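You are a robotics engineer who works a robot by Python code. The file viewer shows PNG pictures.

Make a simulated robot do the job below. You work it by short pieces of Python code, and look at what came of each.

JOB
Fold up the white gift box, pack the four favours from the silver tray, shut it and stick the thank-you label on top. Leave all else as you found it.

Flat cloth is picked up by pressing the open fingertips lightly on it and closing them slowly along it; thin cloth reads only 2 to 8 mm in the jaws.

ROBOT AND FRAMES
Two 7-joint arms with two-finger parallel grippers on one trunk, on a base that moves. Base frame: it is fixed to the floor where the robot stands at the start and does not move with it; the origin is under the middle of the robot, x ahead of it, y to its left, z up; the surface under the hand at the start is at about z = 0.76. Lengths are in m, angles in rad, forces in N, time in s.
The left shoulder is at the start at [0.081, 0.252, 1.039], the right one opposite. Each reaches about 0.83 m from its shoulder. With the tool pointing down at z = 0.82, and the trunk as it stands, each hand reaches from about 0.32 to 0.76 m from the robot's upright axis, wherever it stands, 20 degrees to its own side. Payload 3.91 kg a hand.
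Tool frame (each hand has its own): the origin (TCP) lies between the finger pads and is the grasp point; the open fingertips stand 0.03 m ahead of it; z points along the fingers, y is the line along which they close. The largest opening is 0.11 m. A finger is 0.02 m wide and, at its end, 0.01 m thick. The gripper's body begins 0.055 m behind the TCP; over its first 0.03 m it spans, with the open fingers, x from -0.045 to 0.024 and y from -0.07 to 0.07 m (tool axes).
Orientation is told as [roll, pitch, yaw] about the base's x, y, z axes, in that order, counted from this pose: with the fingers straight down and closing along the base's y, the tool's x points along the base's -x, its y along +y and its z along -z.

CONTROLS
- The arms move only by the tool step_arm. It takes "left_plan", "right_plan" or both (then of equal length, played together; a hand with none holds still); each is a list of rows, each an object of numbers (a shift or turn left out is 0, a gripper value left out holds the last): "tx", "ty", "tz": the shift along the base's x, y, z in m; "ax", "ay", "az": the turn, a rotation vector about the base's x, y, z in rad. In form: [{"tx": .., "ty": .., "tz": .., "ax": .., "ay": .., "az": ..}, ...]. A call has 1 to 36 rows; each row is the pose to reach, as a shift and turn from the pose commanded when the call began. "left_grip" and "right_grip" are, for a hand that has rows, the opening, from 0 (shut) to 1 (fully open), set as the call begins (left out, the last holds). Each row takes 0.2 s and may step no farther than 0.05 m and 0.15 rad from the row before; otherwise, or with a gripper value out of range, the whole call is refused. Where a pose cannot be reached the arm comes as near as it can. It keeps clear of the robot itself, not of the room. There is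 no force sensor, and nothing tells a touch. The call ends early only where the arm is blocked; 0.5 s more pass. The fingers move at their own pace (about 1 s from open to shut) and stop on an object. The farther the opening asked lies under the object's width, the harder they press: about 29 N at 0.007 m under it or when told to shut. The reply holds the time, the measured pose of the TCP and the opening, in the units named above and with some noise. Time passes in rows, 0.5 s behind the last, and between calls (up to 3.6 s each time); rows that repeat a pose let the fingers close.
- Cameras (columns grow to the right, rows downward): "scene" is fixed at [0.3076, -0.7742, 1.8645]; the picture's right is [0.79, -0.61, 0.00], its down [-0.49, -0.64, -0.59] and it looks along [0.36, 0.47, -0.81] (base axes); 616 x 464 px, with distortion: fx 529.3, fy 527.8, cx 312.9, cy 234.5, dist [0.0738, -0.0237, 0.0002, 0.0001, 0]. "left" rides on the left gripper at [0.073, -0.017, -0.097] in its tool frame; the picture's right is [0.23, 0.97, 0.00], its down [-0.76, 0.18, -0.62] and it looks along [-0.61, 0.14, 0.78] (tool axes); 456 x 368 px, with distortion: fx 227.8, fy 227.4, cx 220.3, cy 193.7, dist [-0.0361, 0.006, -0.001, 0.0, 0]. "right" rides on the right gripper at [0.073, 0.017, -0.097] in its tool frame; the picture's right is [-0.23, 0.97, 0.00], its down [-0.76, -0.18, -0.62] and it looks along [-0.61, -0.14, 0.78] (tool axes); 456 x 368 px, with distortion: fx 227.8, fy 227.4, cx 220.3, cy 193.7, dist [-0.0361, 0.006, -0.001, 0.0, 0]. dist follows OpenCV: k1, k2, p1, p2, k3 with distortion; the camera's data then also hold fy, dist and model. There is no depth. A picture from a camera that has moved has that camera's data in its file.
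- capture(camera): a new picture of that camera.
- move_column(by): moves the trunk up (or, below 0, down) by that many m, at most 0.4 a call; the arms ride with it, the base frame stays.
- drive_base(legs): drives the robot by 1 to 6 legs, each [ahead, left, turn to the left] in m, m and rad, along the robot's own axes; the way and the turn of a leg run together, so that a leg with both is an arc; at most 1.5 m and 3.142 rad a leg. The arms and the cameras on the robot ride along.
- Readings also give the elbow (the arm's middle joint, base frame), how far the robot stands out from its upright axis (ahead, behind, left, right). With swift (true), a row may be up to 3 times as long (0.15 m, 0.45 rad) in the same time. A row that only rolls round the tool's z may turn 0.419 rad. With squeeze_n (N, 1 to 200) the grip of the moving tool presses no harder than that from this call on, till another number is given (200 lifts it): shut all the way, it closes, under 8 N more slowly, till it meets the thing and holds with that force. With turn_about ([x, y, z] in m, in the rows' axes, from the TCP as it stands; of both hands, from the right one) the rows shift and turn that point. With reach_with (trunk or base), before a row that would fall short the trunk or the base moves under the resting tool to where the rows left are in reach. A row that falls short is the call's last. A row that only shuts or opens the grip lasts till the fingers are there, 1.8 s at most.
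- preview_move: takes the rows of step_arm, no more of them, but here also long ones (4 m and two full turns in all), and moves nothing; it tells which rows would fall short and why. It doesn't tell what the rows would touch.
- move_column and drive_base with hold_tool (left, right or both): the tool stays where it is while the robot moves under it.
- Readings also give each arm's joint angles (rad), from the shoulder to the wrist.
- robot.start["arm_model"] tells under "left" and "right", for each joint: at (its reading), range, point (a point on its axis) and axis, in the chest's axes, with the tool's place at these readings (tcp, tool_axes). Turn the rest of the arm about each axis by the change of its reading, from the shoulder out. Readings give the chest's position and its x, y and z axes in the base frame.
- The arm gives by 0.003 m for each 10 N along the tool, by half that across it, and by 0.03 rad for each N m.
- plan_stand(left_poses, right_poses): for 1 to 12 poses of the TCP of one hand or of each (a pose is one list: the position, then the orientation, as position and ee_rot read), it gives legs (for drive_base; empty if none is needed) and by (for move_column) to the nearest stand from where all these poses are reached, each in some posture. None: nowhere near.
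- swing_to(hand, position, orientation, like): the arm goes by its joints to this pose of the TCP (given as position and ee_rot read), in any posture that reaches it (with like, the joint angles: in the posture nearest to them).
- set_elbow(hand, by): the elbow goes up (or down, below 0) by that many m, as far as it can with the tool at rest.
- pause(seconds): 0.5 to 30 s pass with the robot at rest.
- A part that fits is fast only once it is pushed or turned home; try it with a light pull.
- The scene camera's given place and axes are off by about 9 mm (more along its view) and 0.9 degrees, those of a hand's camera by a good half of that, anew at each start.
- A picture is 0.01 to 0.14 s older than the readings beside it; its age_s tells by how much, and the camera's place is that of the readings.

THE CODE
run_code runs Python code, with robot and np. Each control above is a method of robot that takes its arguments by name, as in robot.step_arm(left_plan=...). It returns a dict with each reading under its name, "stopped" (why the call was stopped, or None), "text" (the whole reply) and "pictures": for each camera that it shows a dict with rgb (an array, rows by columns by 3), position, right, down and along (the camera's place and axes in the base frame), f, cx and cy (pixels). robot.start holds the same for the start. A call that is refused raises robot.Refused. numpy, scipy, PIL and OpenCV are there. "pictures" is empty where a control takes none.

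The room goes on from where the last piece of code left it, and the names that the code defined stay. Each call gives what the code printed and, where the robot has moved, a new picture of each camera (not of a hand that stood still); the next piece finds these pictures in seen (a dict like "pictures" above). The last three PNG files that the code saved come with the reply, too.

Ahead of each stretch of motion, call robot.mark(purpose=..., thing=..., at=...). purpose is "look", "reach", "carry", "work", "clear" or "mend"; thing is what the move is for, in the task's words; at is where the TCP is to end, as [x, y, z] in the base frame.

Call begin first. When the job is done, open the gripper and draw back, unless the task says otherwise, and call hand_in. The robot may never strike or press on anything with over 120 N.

Request:
begin()

```text
The code runs in /workdir/runs/start0.
t: 0.0
left_position: [0.5235, 0.1476, 1.0356]
left_ee_rot: [-0.001, 0.002, -0.001]
left_gripper_width: 0.1101
left_joint angles: [2.384, 0.527, -1.325, 1.592, 1.787, -1.92, 1.127]
left_elbow: [0.3765, 0.3943, 1.1151]
right_position: [0.3754, -0.2129, 1.0634]
right_ee_rot: [0.0, 0.0, -0.001]
right_gripper_width: 0.1101
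right_joint angles: [2.393, 0.827, -1.101, 2.115, -1.059, 2.011, -1.698]
right_elbow: [0.3156, -0.4779, 1.1103]
trunk travel left (down, up): [-0.3, 0.214]
robot x, y, heading: [-0.0028, -0.0014, 0.004]
stands out: [0.572, 0.316, 0.468, 0.553]
chest position: [0.0639, -0.0001, 1.0494]
chest axes: [[0.8328, 0.0, -0.5536], [0.0, 1.0, 0.0], [0.5536, 0.0, 0.8328]]
at 0 s; pictures: scene, right, left
```

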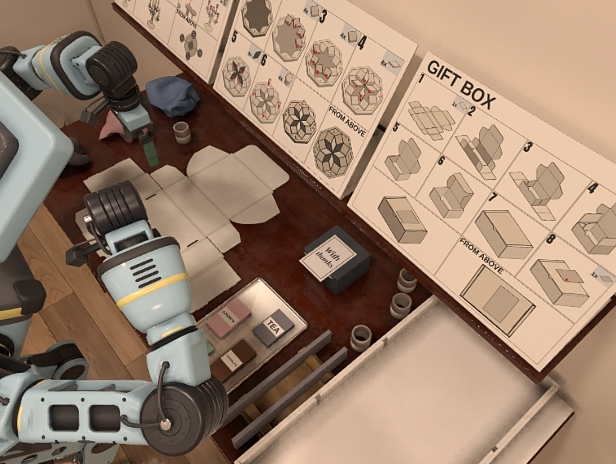

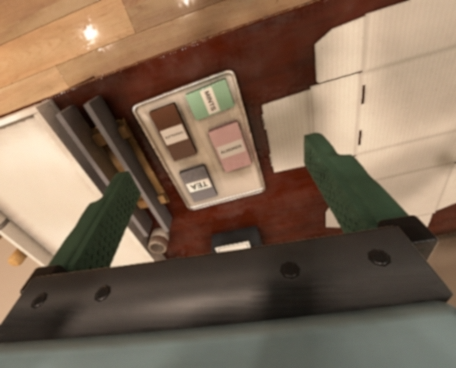

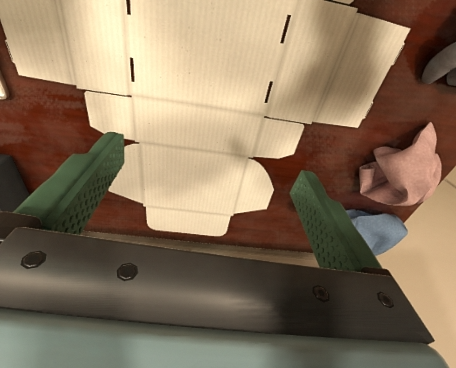

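```python
from PIL import Image
import cv2
print(robot.start.keys())
for k,v in robot.start['pictures'].items():
    print(k,{a:(b if a!='rgb' else b.shape) for a,b in v.items()})
print(robot.start['text'])
print(robot.start['arm_model'])
S=robot.start['pictures']
def up(img,box,s,name):
    im=Image.fromarray(img).crop(box); im=im.resize((int(im.width*s),int(im.height*s)),Image.LANCZOS); im.save(name)
up(S['scene']['rgb'],(350,40,616,380),4,'a.png')
up(S['scene']['rgb'],(60,110,400,400),4,'b.png')
up(S['left']['rgb'],(0,0,456,368),3,'c.png')
```

```text
dict_keys(['stopped', 'text', 't', 'left_position', 'left_ee_rot', 'left_gripper_width', 'left_joint angles', 'left_elbow', 'right_position', 'right_ee_rot', 'right_gripper_width', 'right_joint angles', 'right_elbow', 'trunk travel left (down, up)', 'robot x, y, heading', 'stands out', 'chest position', 'chest axes', 'pictures', 'arm_model'])
scene {'position': array([ 0.3076, -0.7742,  1.8645]), 'right': array([ 0.7937, -0.6083,  0.    ]), 'down': array([-0.4909, -0.6406, -0.5904]), 'along': array([ 0.3591,  0.4686, -0.8071]), 'f': 529.3, 'cx': 312.9, 'cy': 234.5, 'fy': 527.8, 'dist': array([ 0.0738, -0.0237,  0.0002,  0.0001,  0.    ]), 'model': 'radial', 'age_s': 0.045, 'rgb': (464, 616, 3)}
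right {'position': array([ 0.3034, -0.1945,  1.1605]), 'right': array([ 2.293e-01,  9.734e-01, -6.000e-04]), 'down': array([ 0.7623, -0.1792,  0.622 ]), 'along': array([ 0.6053, -0.1432, -0.7831]), 'f': 227.8, 'cx': 220.3, 'cy': 193.7, 'fy': 227.4, 'dist': array([-0.0361,  0.006 , -0.001 ,  0.    ,  0.    ]), 'model': 'radial', 'age_s': 0.047, 'rgb': (368, 456, 3)}
left {'position': array([0.4507, 0.1318, 1.1325]), 'right': array([-2.265e-01,  9.741e-01, -1.000e-04]), 'down': array([0.7615, 0.1771, 0.6235]), 'along': array([ 0.6073,  0.1412, -0.7818]), 'f': 227.8, 'cx': 220.3, 'cy': 193.7, 'fy': 227.4, 'dist': array([-0.0361,  0.006 , -0.001 ,  0.    ,  0.    ]), 'model': 'radial', 'age_s': 0.041, 'rgb': (368, 456, 3)}
t: 0.0
left_position: [0.5235, 0.1476, 1.0356]
left_ee_rot: [-0.001, 0.002, -0.001]
left_gripper_width: 0.1101
left_joint angles: [2.384, 0.527, -1.325, 1.592, 1.787, -1.92, 1.127]
left_elbow: [0.3765, 0.3943, 1.1151]
right_position: [0.3754, -0.2129, 1.0634]
right_ee_rot: [0.0, 0.0, -0.001]
right_gripper_width: 0.1101
right_joint angles: [2.393, 0.827, -1.101, 2.115, -1.059, 2.011, -1.698]
right_elbow: [0.3156, -0.4779, 1.1103]
trunk travel left (down, up): [-0.3, 0.214]
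robot x, y, heading: [-0.0028, -0.0014, 0.004]
stands out: [0.572, 0.316, 0.468, 0.553]
chest position: [0.0639, -0.0001, 1.0494]
chest axes: [[0.8328, 0.0, -0.5536], [0.0, 1.0, 0.0], [0.5536, 0.0, 0.8328]]
{'left': {'at': [2.38377, 0.52657, -1.32453, 1.59174, 1.78669, -1.92073, 1.12783], 'range': [[-1.15192, 2.96706], [-0.40143, 2.56563], [-2.56563, 2.56563], [0.03491, 2.51327], [-2.86234, 2.86234], [-2.00713, 2.00713], [-3.00197, 3.00197]], 'point': [[0.02, 0.182, 0.0], [0.02, 0.252, 0.0], [0.0793, 0.3022, 0.0627], [0.2225, 0.3941, 0.2246], [0.2547, 0.3252, 0.2938], [0.2851, 0.1479, 0.4], [0.3156, 0.1479, 0.3541]], 'axis': [[0.0, -1.0, 0.0], [-0.7263, 0.0, 0.6873], [-0.5942, -0.5026, -0.6279], [0.7886, -0.2107, -0.5776], [-0.1456, 0.8487, -0.5084], [-0.7524, -0.4286, -0.5001], [-0.5535, 0.0, 0.8328]], 'slides': [False, False, False, False, False, False, False], 'tcp': [0.3903, 0.1479, 0.2417], 'tool_axes': [[-0.8328, 0.0, -0.5535], [0.0, 1.0, 0.0], [0.5535, 0.0, -0.8328]]}, 'right': {'at': [2.39285, 0.82816, -1.10095, 2.11569, -1.05976, 2.00992, -1.69768], 'range': [[-1.15192, 2.96706], [-0.40143, 2.56563], [-2.56563, 2.56563], [0.03491, 2.51327], [-2.86234, 2.86234], [-2.00713, 2.00713], [-3.00197, 3.00197]], 'point': [[0.02, -0.182, 0.0], [0.02, -0.252, 0.0], [0.066, -0.3255, 0.0495], [0.1767, -0.4791, 0.1885], [0.1765, -0.4004, 0.2546], [0.1473, -0.2129, 0.342], [0.1777, -0.2128, 0.2962]], 'axis': [[0.0, -1.0, 0.0], [0.7325, 0.0, -0.6807], [0.4603, -0.7367, 0.4954], [-0.8802, -0.3062, 0.3626], [-0.1399, 0.8975, 0.4182], [-0.826, 0.1271, -0.5491], [0.5537, 0.0006, -0.8327]], 'slides': [False, False, False, False, False, False, False], 'tcp': [0.2525, -0.2128, 0.1838], 'tool_axes': [[-0.8327, 0.0006, -0.5537], [0.0002, 1.0, 0.0009], [0.5537, 0.0006, -0.8327]]}}
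at 0 s; pictures: a.png, b.png, c.png
```

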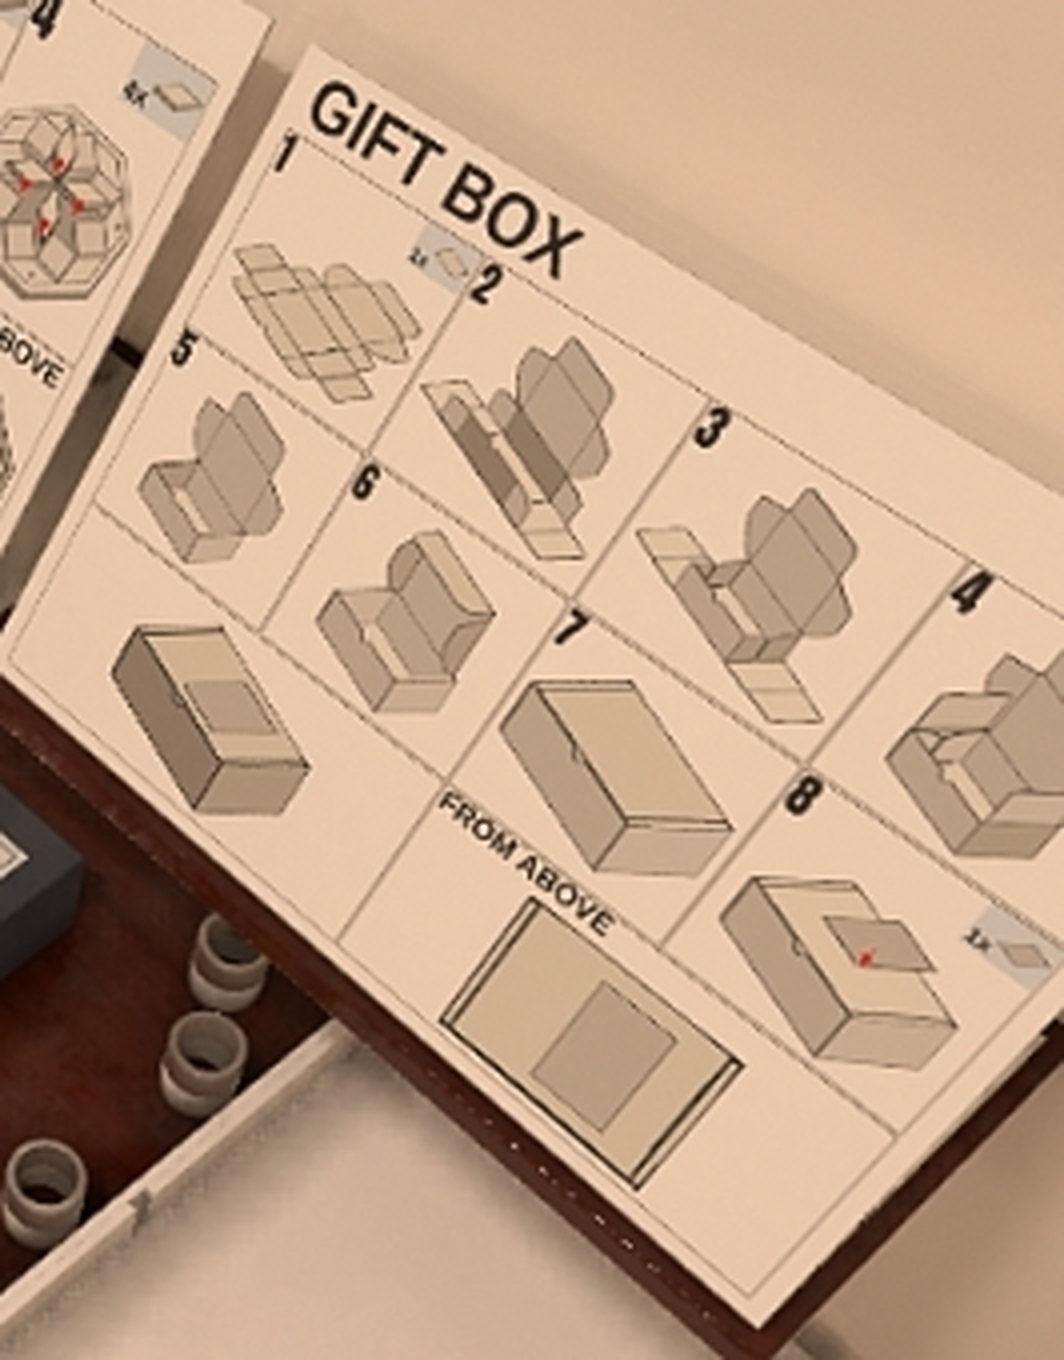

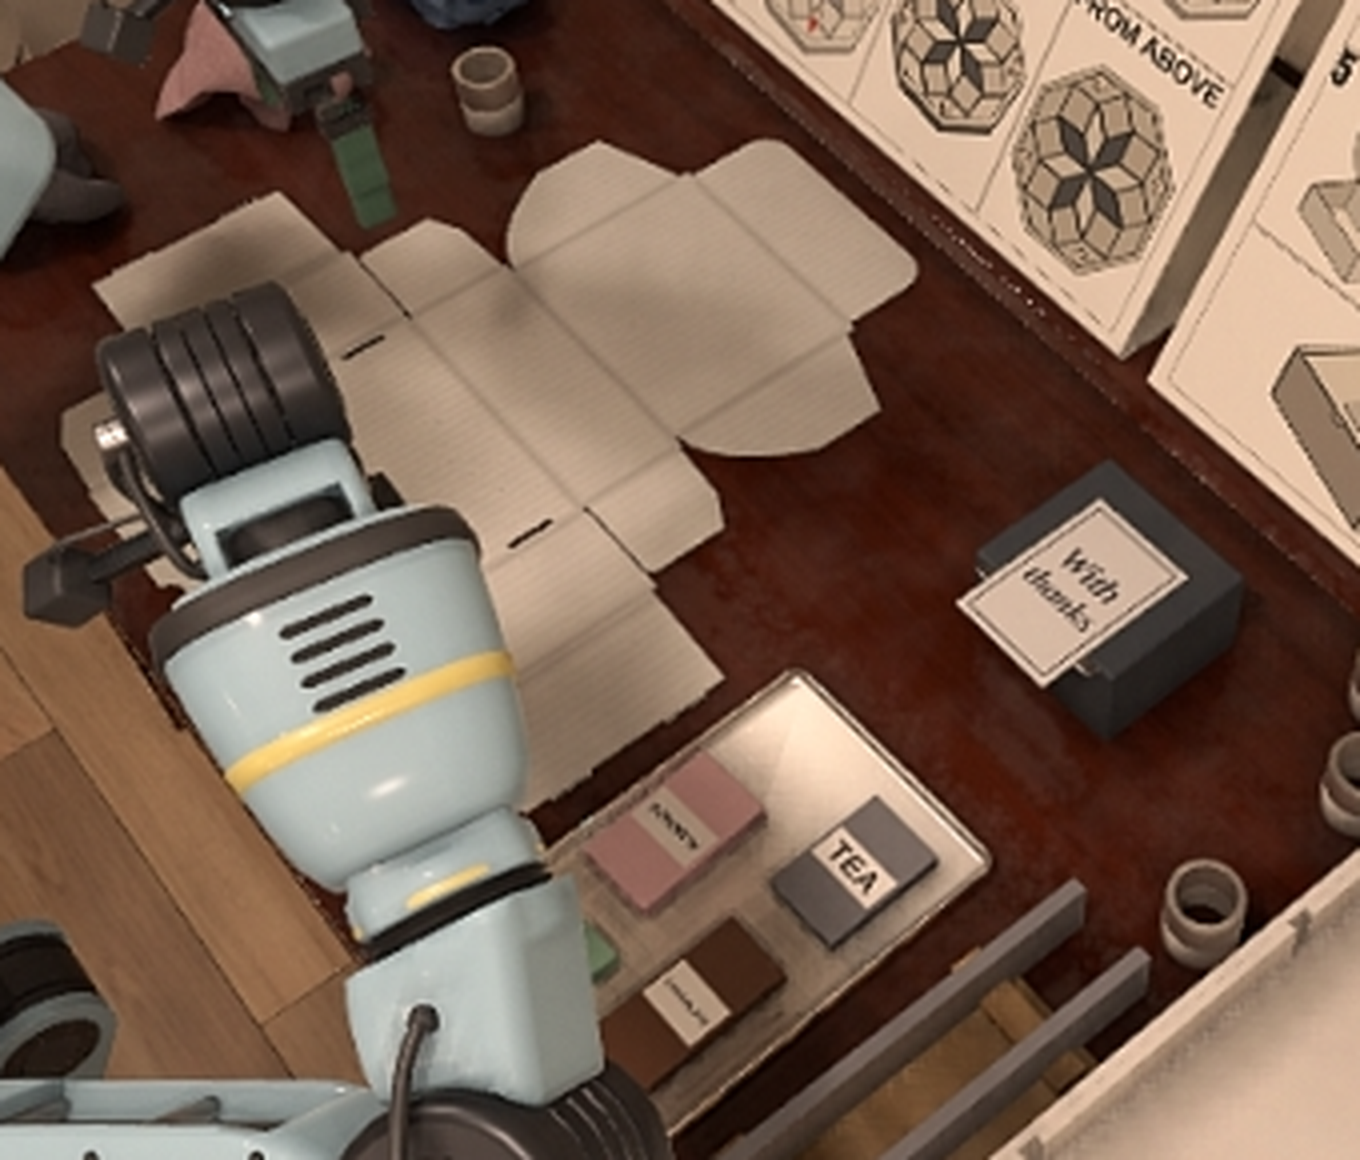

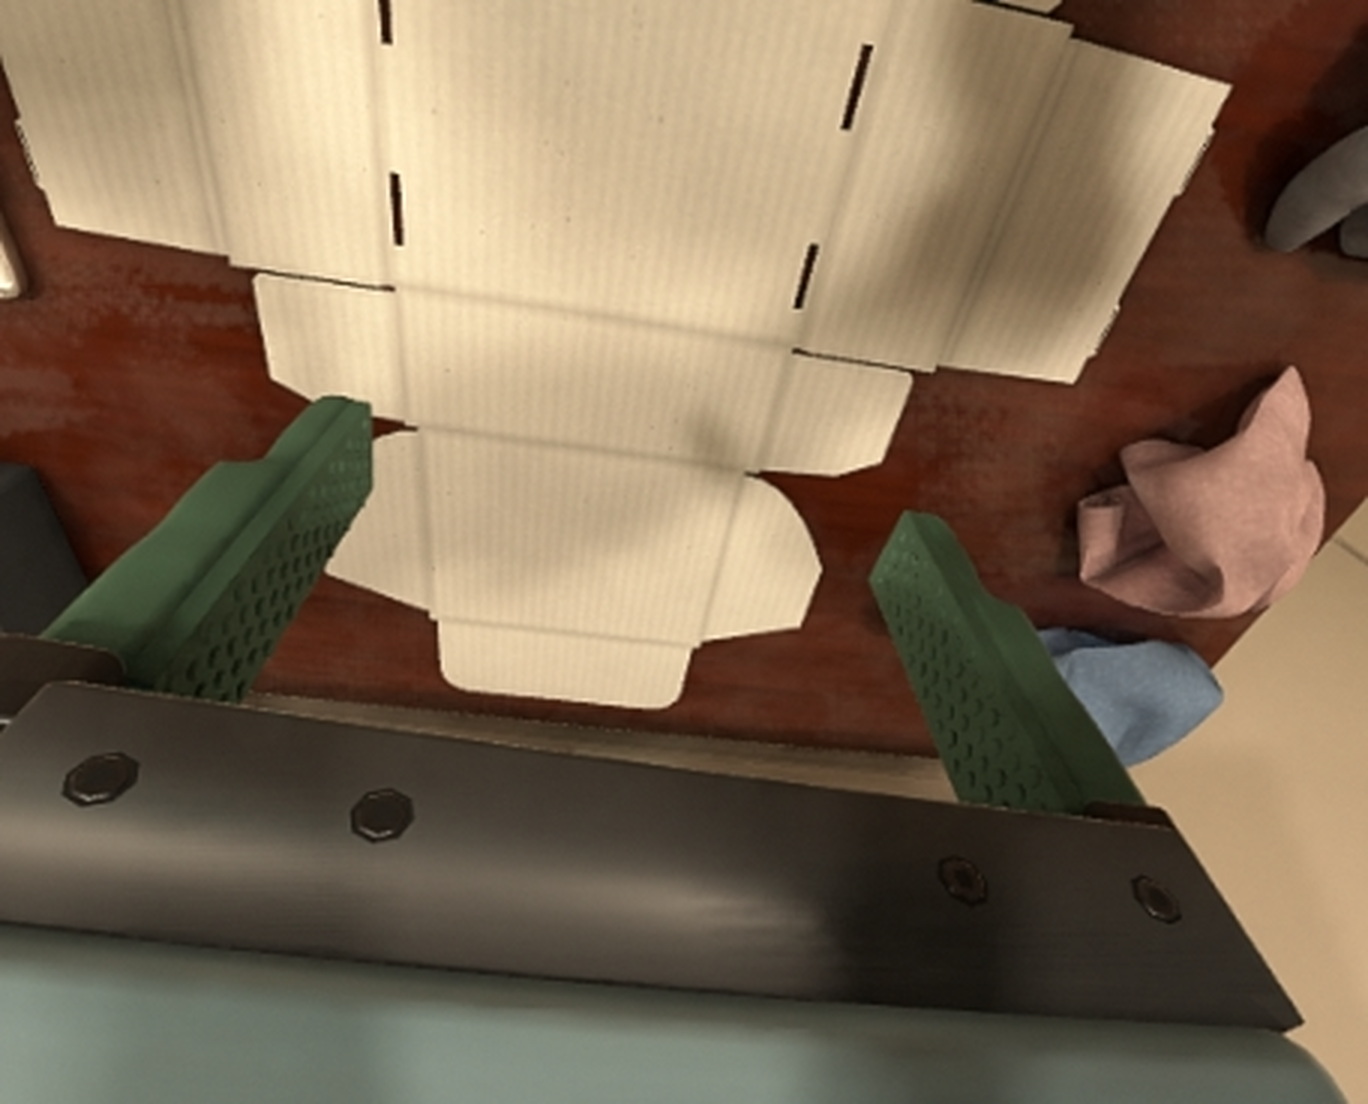

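```python
from scipy.spatial.transform import Rotation as Rot
def proj(c,P):
    P=np.asarray(P,float); d=P-c['position']
    x=d@c['right']; y=d@c['down']; z=d@c['along']
    z=np.where(z<1e-3,1e-3,z)
    x=x/z;y=y/z; k1,k2,p1,p2,k3=c['dist']; r2=x*x+y*y
    g=1+k1*r2+k2*r2*r2
    xd=x*g+2*p1*x*y+p2*(r2+2*x*x); yd=y*g+p1*(r2+2*y*y)+2*p2*x*y
    bad=r2>3
    u=c['f']*xd+c['cx']; v=c['fy']*yd+c['cy']
    return np.stack([np.where(bad,-1e3,u),np.where(bad,-1e3,v)],-1)
def ray(c,uv):
    K=np.array([[c['f'],0,c['cx']],[0,c['fy'],c['cy']],[0,0,1.]])
    p=cv2.undistortPointsIter(np.array([[uv]],float),K,np.array(c['dist'],float),None,None,(3,50,1e-9))[0,0]
    d=c['along']+p[0]*c['right']+p[1]*c['down']; return d/np.linalg.norm(d)
def unp(c,uv,z):
    d=ray(c,uv); return c['position']+d*(z-c['position'][2])/d[2]
def tri(obs):
    A=np.zeros((3,3));b=np.zeros(3)
    for c,uv in obs:
        d=ray(c,uv); M=np.eye(3)-np.outer(d,d); A+=M;b+=M@c['position']
    p=np.linalg.solve(A,b)
    return p,[np.round(proj(c,p)-np.array(uv),1) for c,uv in obs]
def ortho(c,z,xr,yr,res=0.001,grid=0.05,img=None):
    xs=np.arange(xr[1],xr[0],-res); ys=np.arange(yr[1],yr[0],-res)
    X,Y=np.meshgrid(xs,ys,indexing='ij'); uv=proj(c,np.stack([X,Y,np.full_like(X,z)],-1)).astype(np.float32)
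    o=cv2.remap(c['rgb'] if img is None else img,uv[...,0],uv[...,1],cv2.INTER_CUBIC).copy()
    if grid:
        for x in np.arange(np.ceil(xr[0]/grid)*grid,xr[1],grid):
            r=int(round((xr[1]-x)/res)); cv2.line(o,(0,r),(12,r),(0,255,255),1); cv2.putText(o,'%.2f'%x,(14,r+4),0,0.4,(0,255,255),1)
            for y in np.arange(np.ceil(yr[0]/grid)*grid,yr[1],grid):
                q=int(round((yr[1]-y)/res)); cv2.drawMarker(o,(q,r),(0,200,255),cv2.MARKER_CROSS,6,1)
        for y in np.arange(np.ceil(yr[0]/grid)*grid,yr[1],grid):
            q=int(round((yr[1]-y)/res)); cv2.putText(o,'%.2f'%y,(q-15,12),0,0.4,(0,255,255),1)
    return o
def cap(name,n=1):
    cs=[robot.capture(camera=name)['pictures'][name] for i in range(n)]
    c=dict(cs[-1])
    if n>1:
        c['rgb']=np.clip(np.mean([k['rgb'].astype(float) for k in cs],0)+.5,0,255).astype(np.uint8)
        for k in ['position','right','down','along']: c[k]=np.mean([q[k] for q in cs],0)
    return c
def save(a,n): Image.fromarray(a).save(n)
r=robot.capture(camera='scene'); print(r['text'])
C0={k:cap(k,4) for k in ['scene','left','right']}
print(robot.capture(camera='scene')['text'])
for k in C0: save(ortho(C0[k],0.76,(0.25,1.0),(-0.55,0.6),0.0009),k+'.png')
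```

```text
taken
taken
at 0 s; pictures: scene.png, left.png, right.png
```

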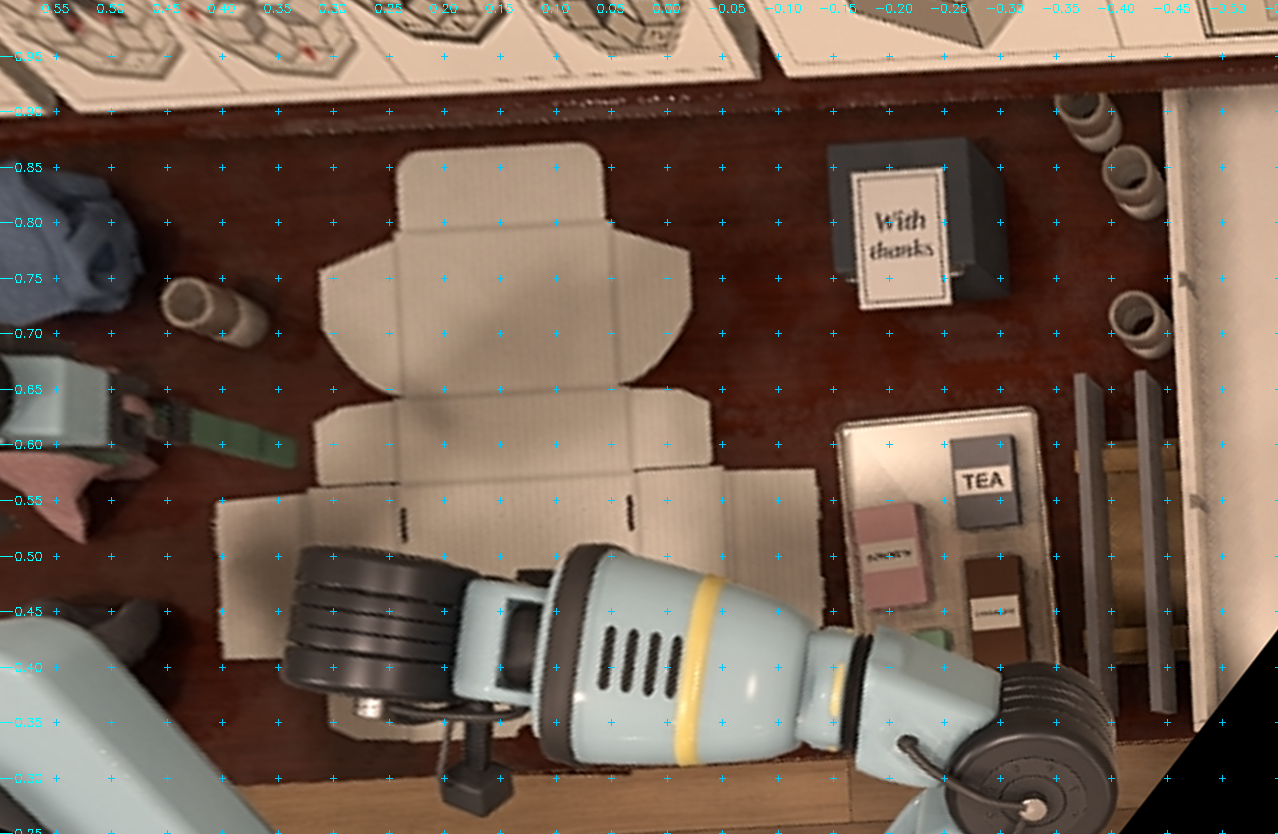

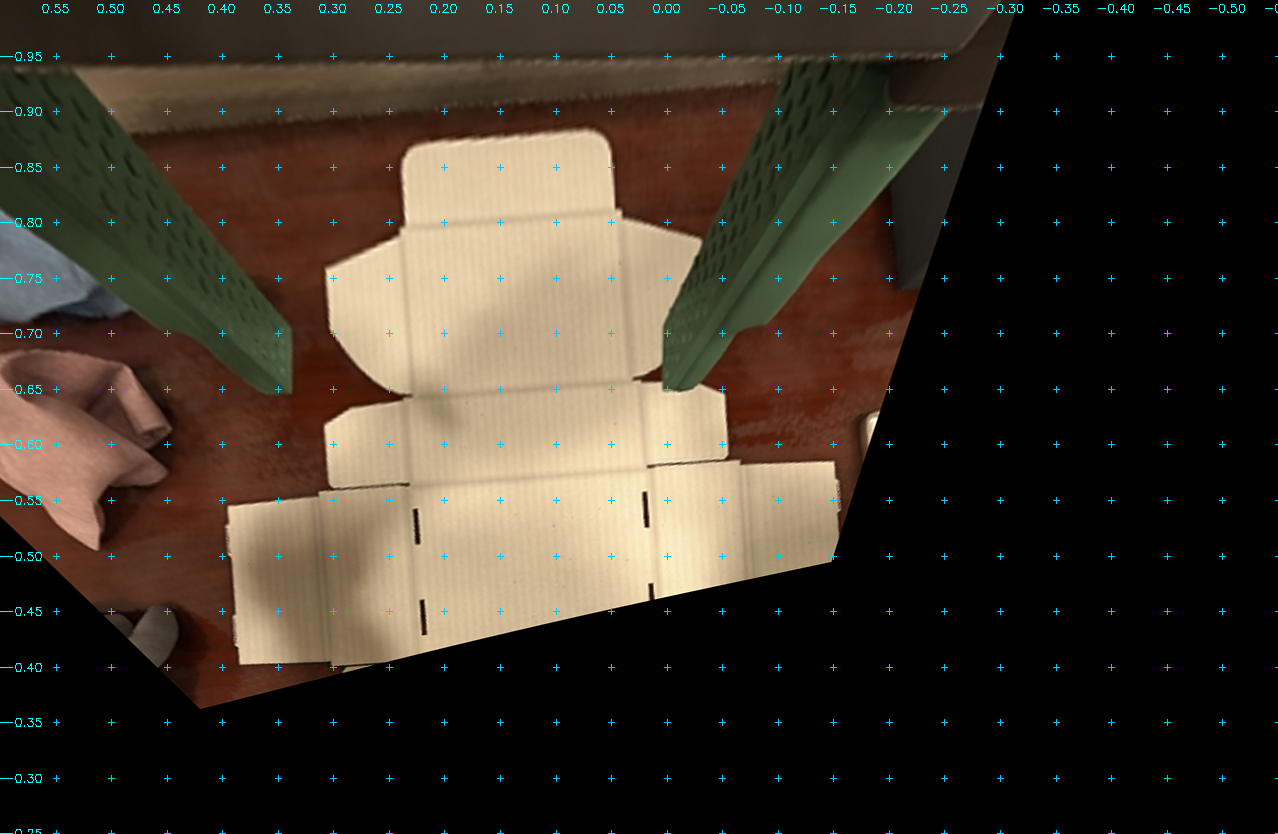

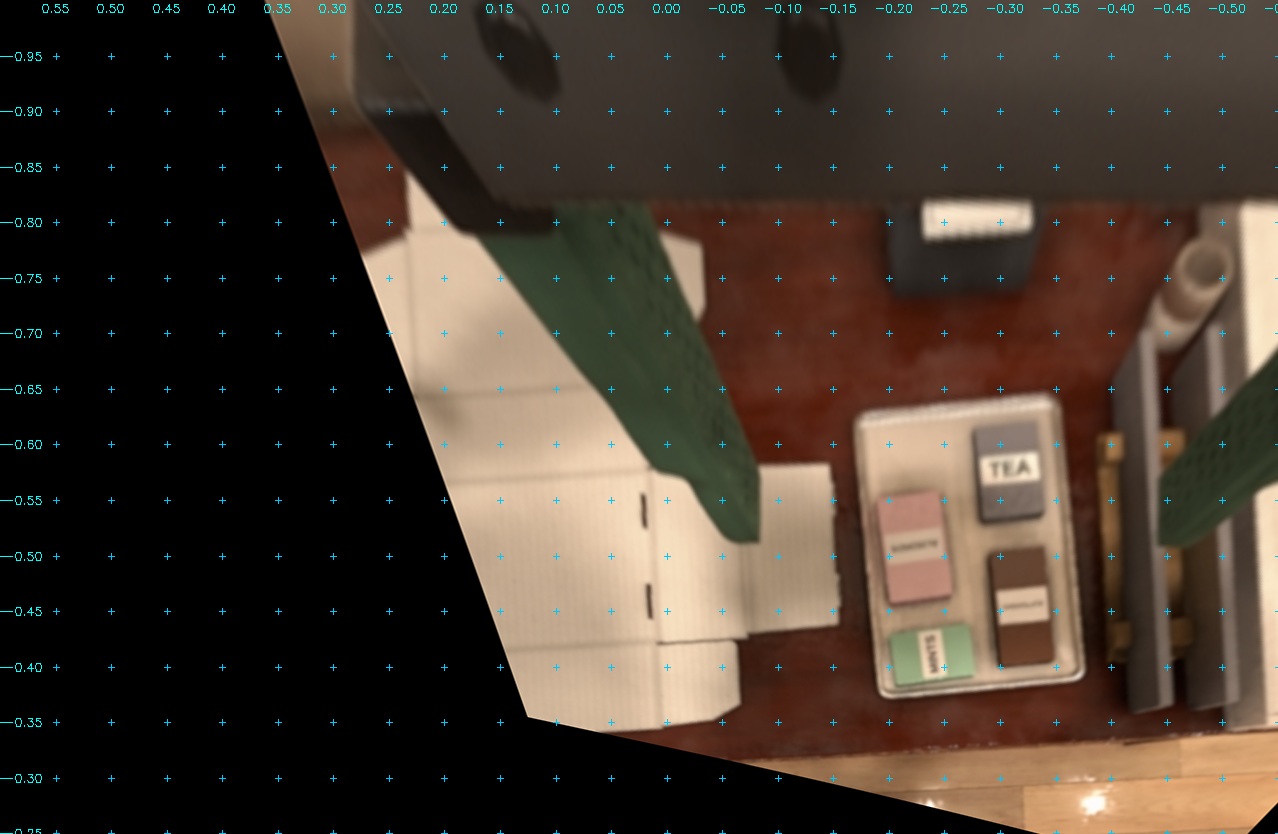

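```python
def zoom(c,box,s,name=None,step=10,pts=None,lines=None,gamma=1.0):
    img=c['rgb'] if isinstance(c,dict) else c
    if gamma!=1: img=(255*(img/255.)**gamma).astype(np.uint8)
    x0,y0,x1,y1=box
    M=np.array([[s,0,-x0*s],[0,s,-y0*s]],float)
    o=cv2.warpAffine(img,M,(int((x1-x0)*s),int((y1-y0)*s)),flags=cv2.INTER_CUBIC)
    if step:
        for u in range(int(np.ceil(x0/step)*step),int(x1),step):
            q=int((u-x0)*s); cv2.line(o,(q,0),(q,6),(0,255,255),1)
            if u%(2*step)==0: cv2.putText(o,str(u),(q-12,18),0,0.4,(0,255,255),1)
            for v in range(int(np.ceil(y0/step)*step),int(y1),step):
                if u%(2*step)==0 and v%(2*step)==0: cv2.circle(o,(q,int((v-y0)*s)),1,(0,200,255),-1)
        for v in range(int(np.ceil(y0/step)*step),int(y1),step):
            q=int((v-y0)*s); cv2.line(o,(0,q),(6,q),(0,255,255),1)
            if v%(2*step)==0: cv2.putText(o,str(v),(8,q+4),0,0.4,(0,255,255),1)
    f=lambda p:(int(round((p[0]-x0)*s*16)),int(round((p[1]-y0)*s*16)))
    if lines is not None:
        for L in lines:
            L=np.asarray(L,float)
            for a,b in zip(L[:-1],L[1:]):
                uv=proj(c,np.linspace(a,b,6))
                if uv.min()>-900 and uv.max()<3000:
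                    for p,q in zip(uv[:-1],uv[1:]): cv2.line(o,f(p),f(q),(0,255,0),1,cv2.LINE_AA,4)
    if pts is not None:
        for p in pts:
            uv=proj(c,p) if len(p)==3 else p
            cv2.circle(o,f(uv),48,(255,0,255),1,cv2.LINE_AA,4)
    if name: save(o,name)
    return o
zoom(C0['left'],(0,0,240,250),5.5,'a.png')
zoom(C0['left'],(200,0,440,250),5.5,'b.png')
zoom(C0['right'],(230,0,456,250),5.5,'c.png')
```

```text
at 0 s; pictures: a.png, b.png, c.png
```

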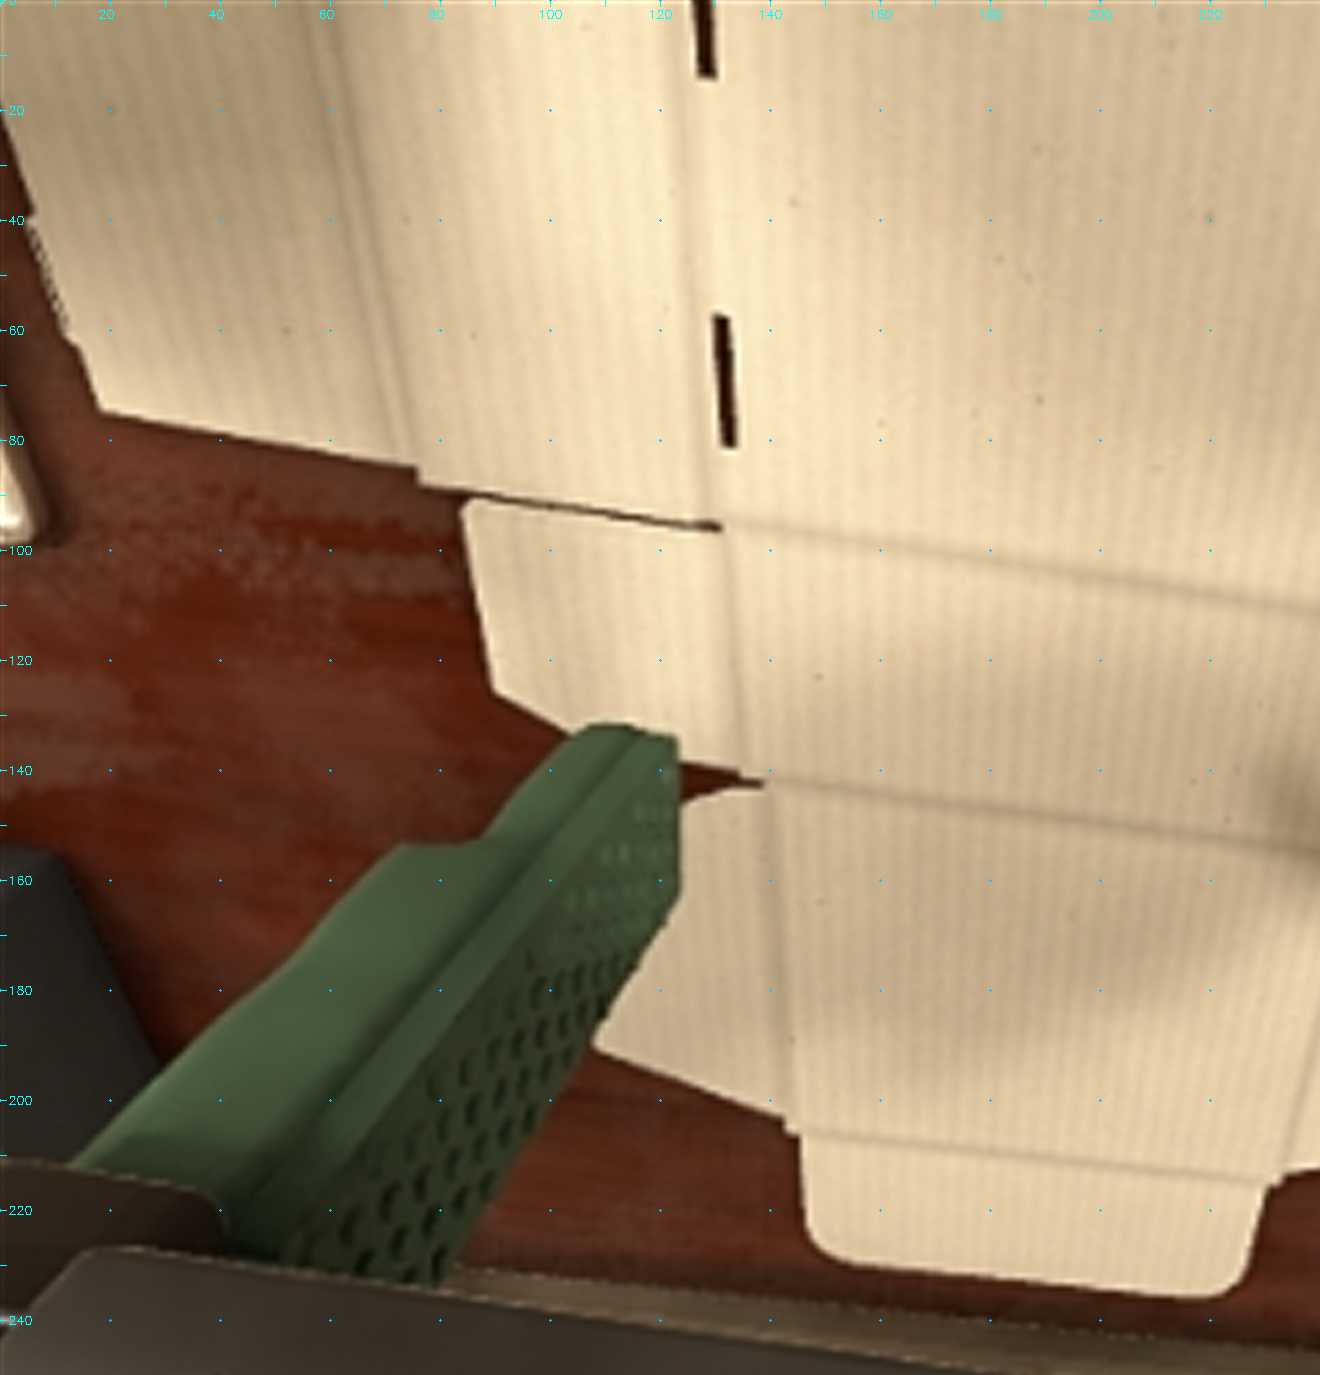

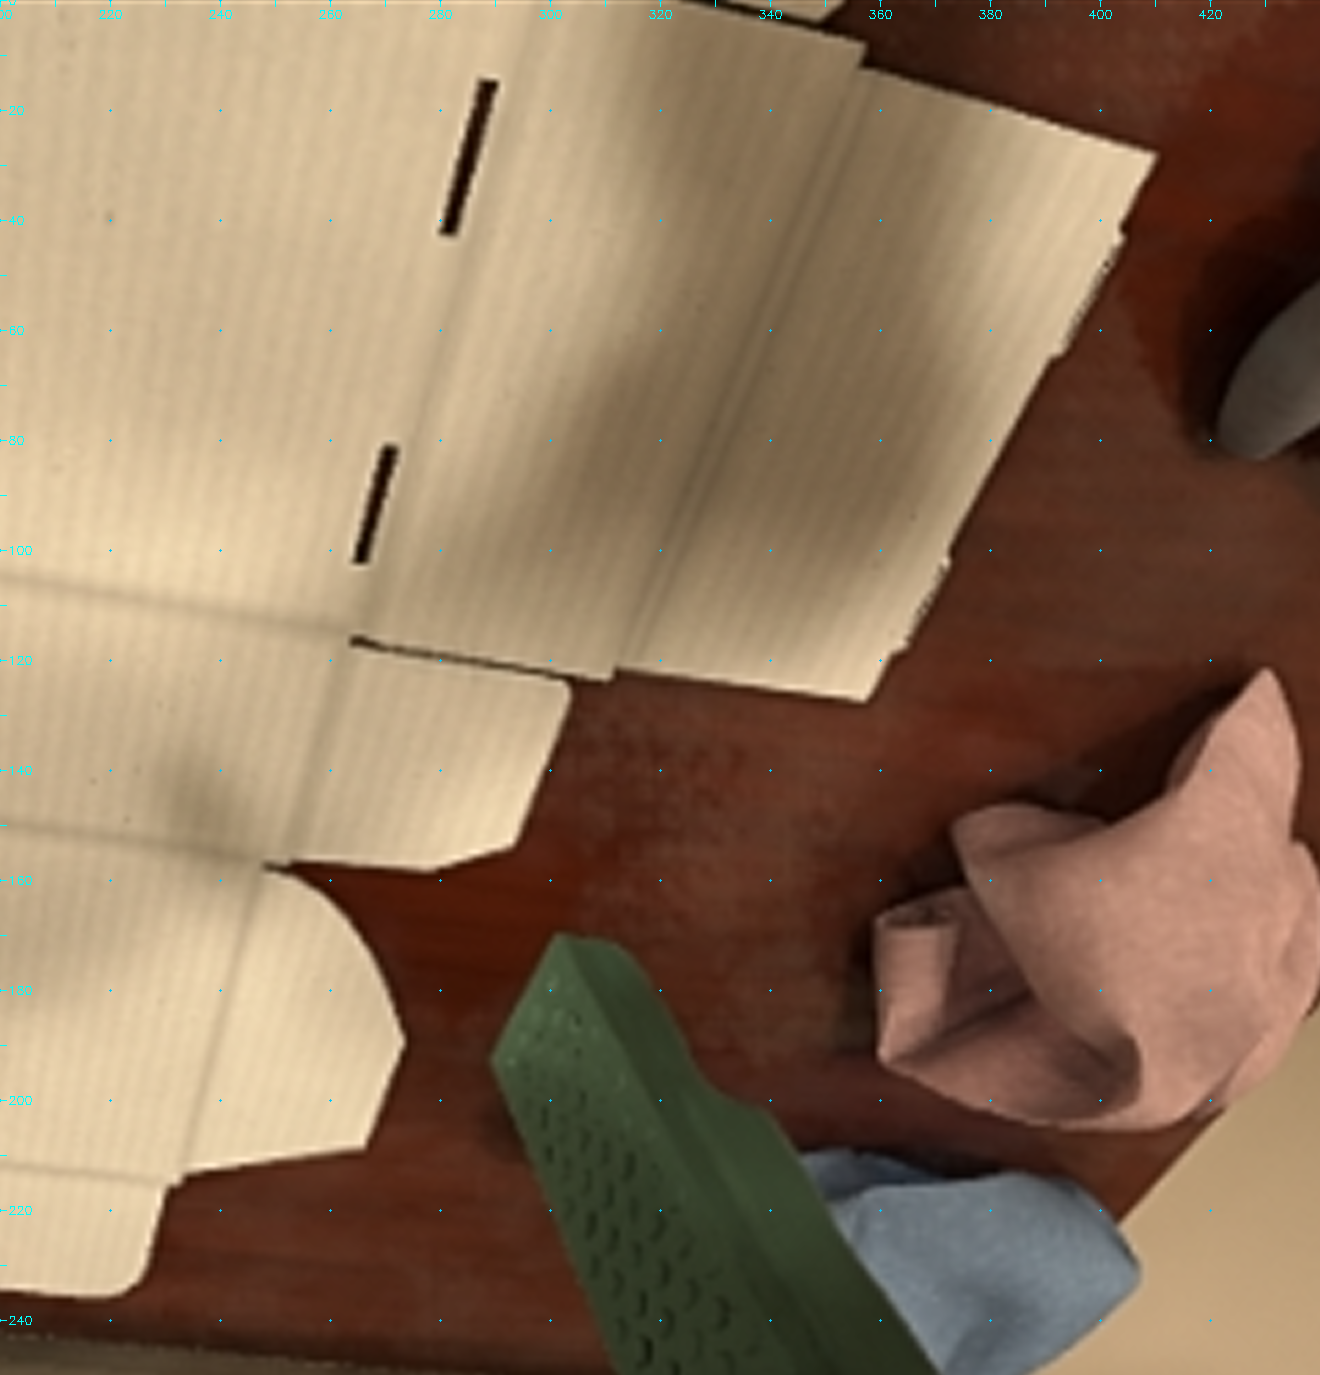

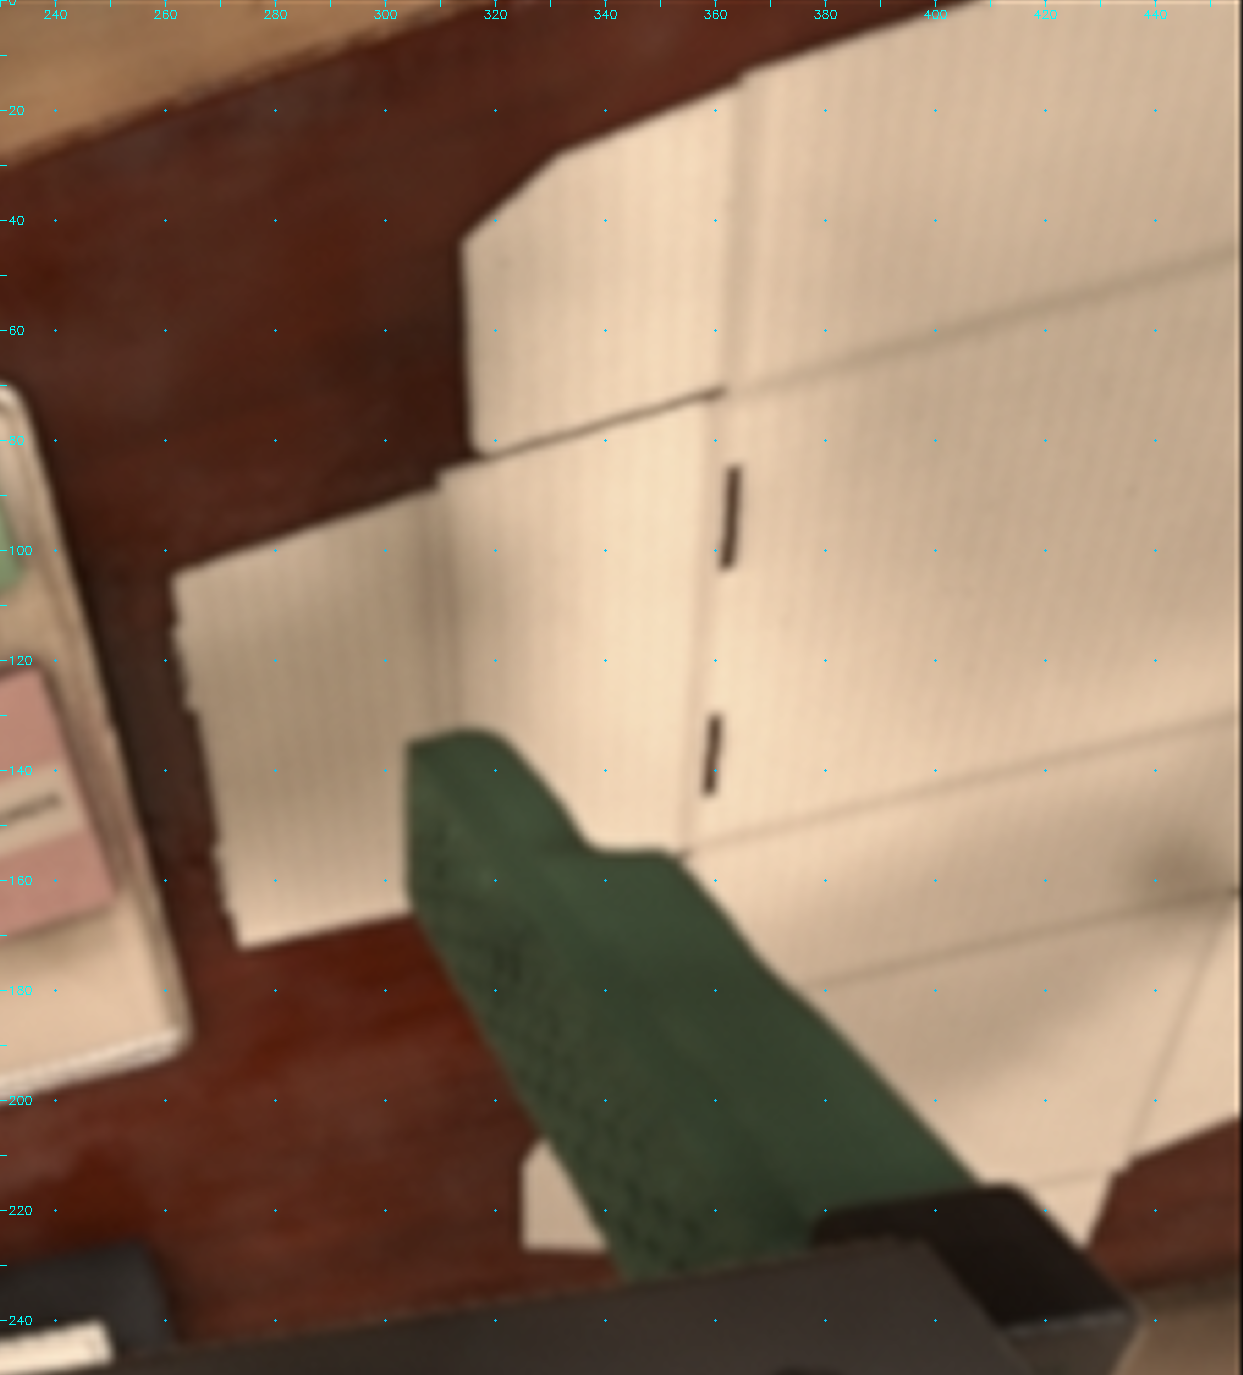

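```python
C0['scene']=cap('scene',12)
zoom(C0['scene'],(65,130,305,330),6,'a.png')
# rectify instruction sheet
src=np.float32([[427.5,51],[640,166],[540,372],[348,206]]); 
dst=np.float32([[0,0],[1300,0],[1300,1000],[0,1000]])
H=cv2.getPerspectiveTransform(src,dst); save(cv2.warpPerspective(C0['scene']['rgb'],H,(1300,1000),flags=cv2.INTER_CUBIC),'b.png')
zoom(C0['scene'],(180,210,420,400),6,'c.png',gamma=0.7)
```

```text
at 0 s; pictures: a.png, b.png, c.png
```

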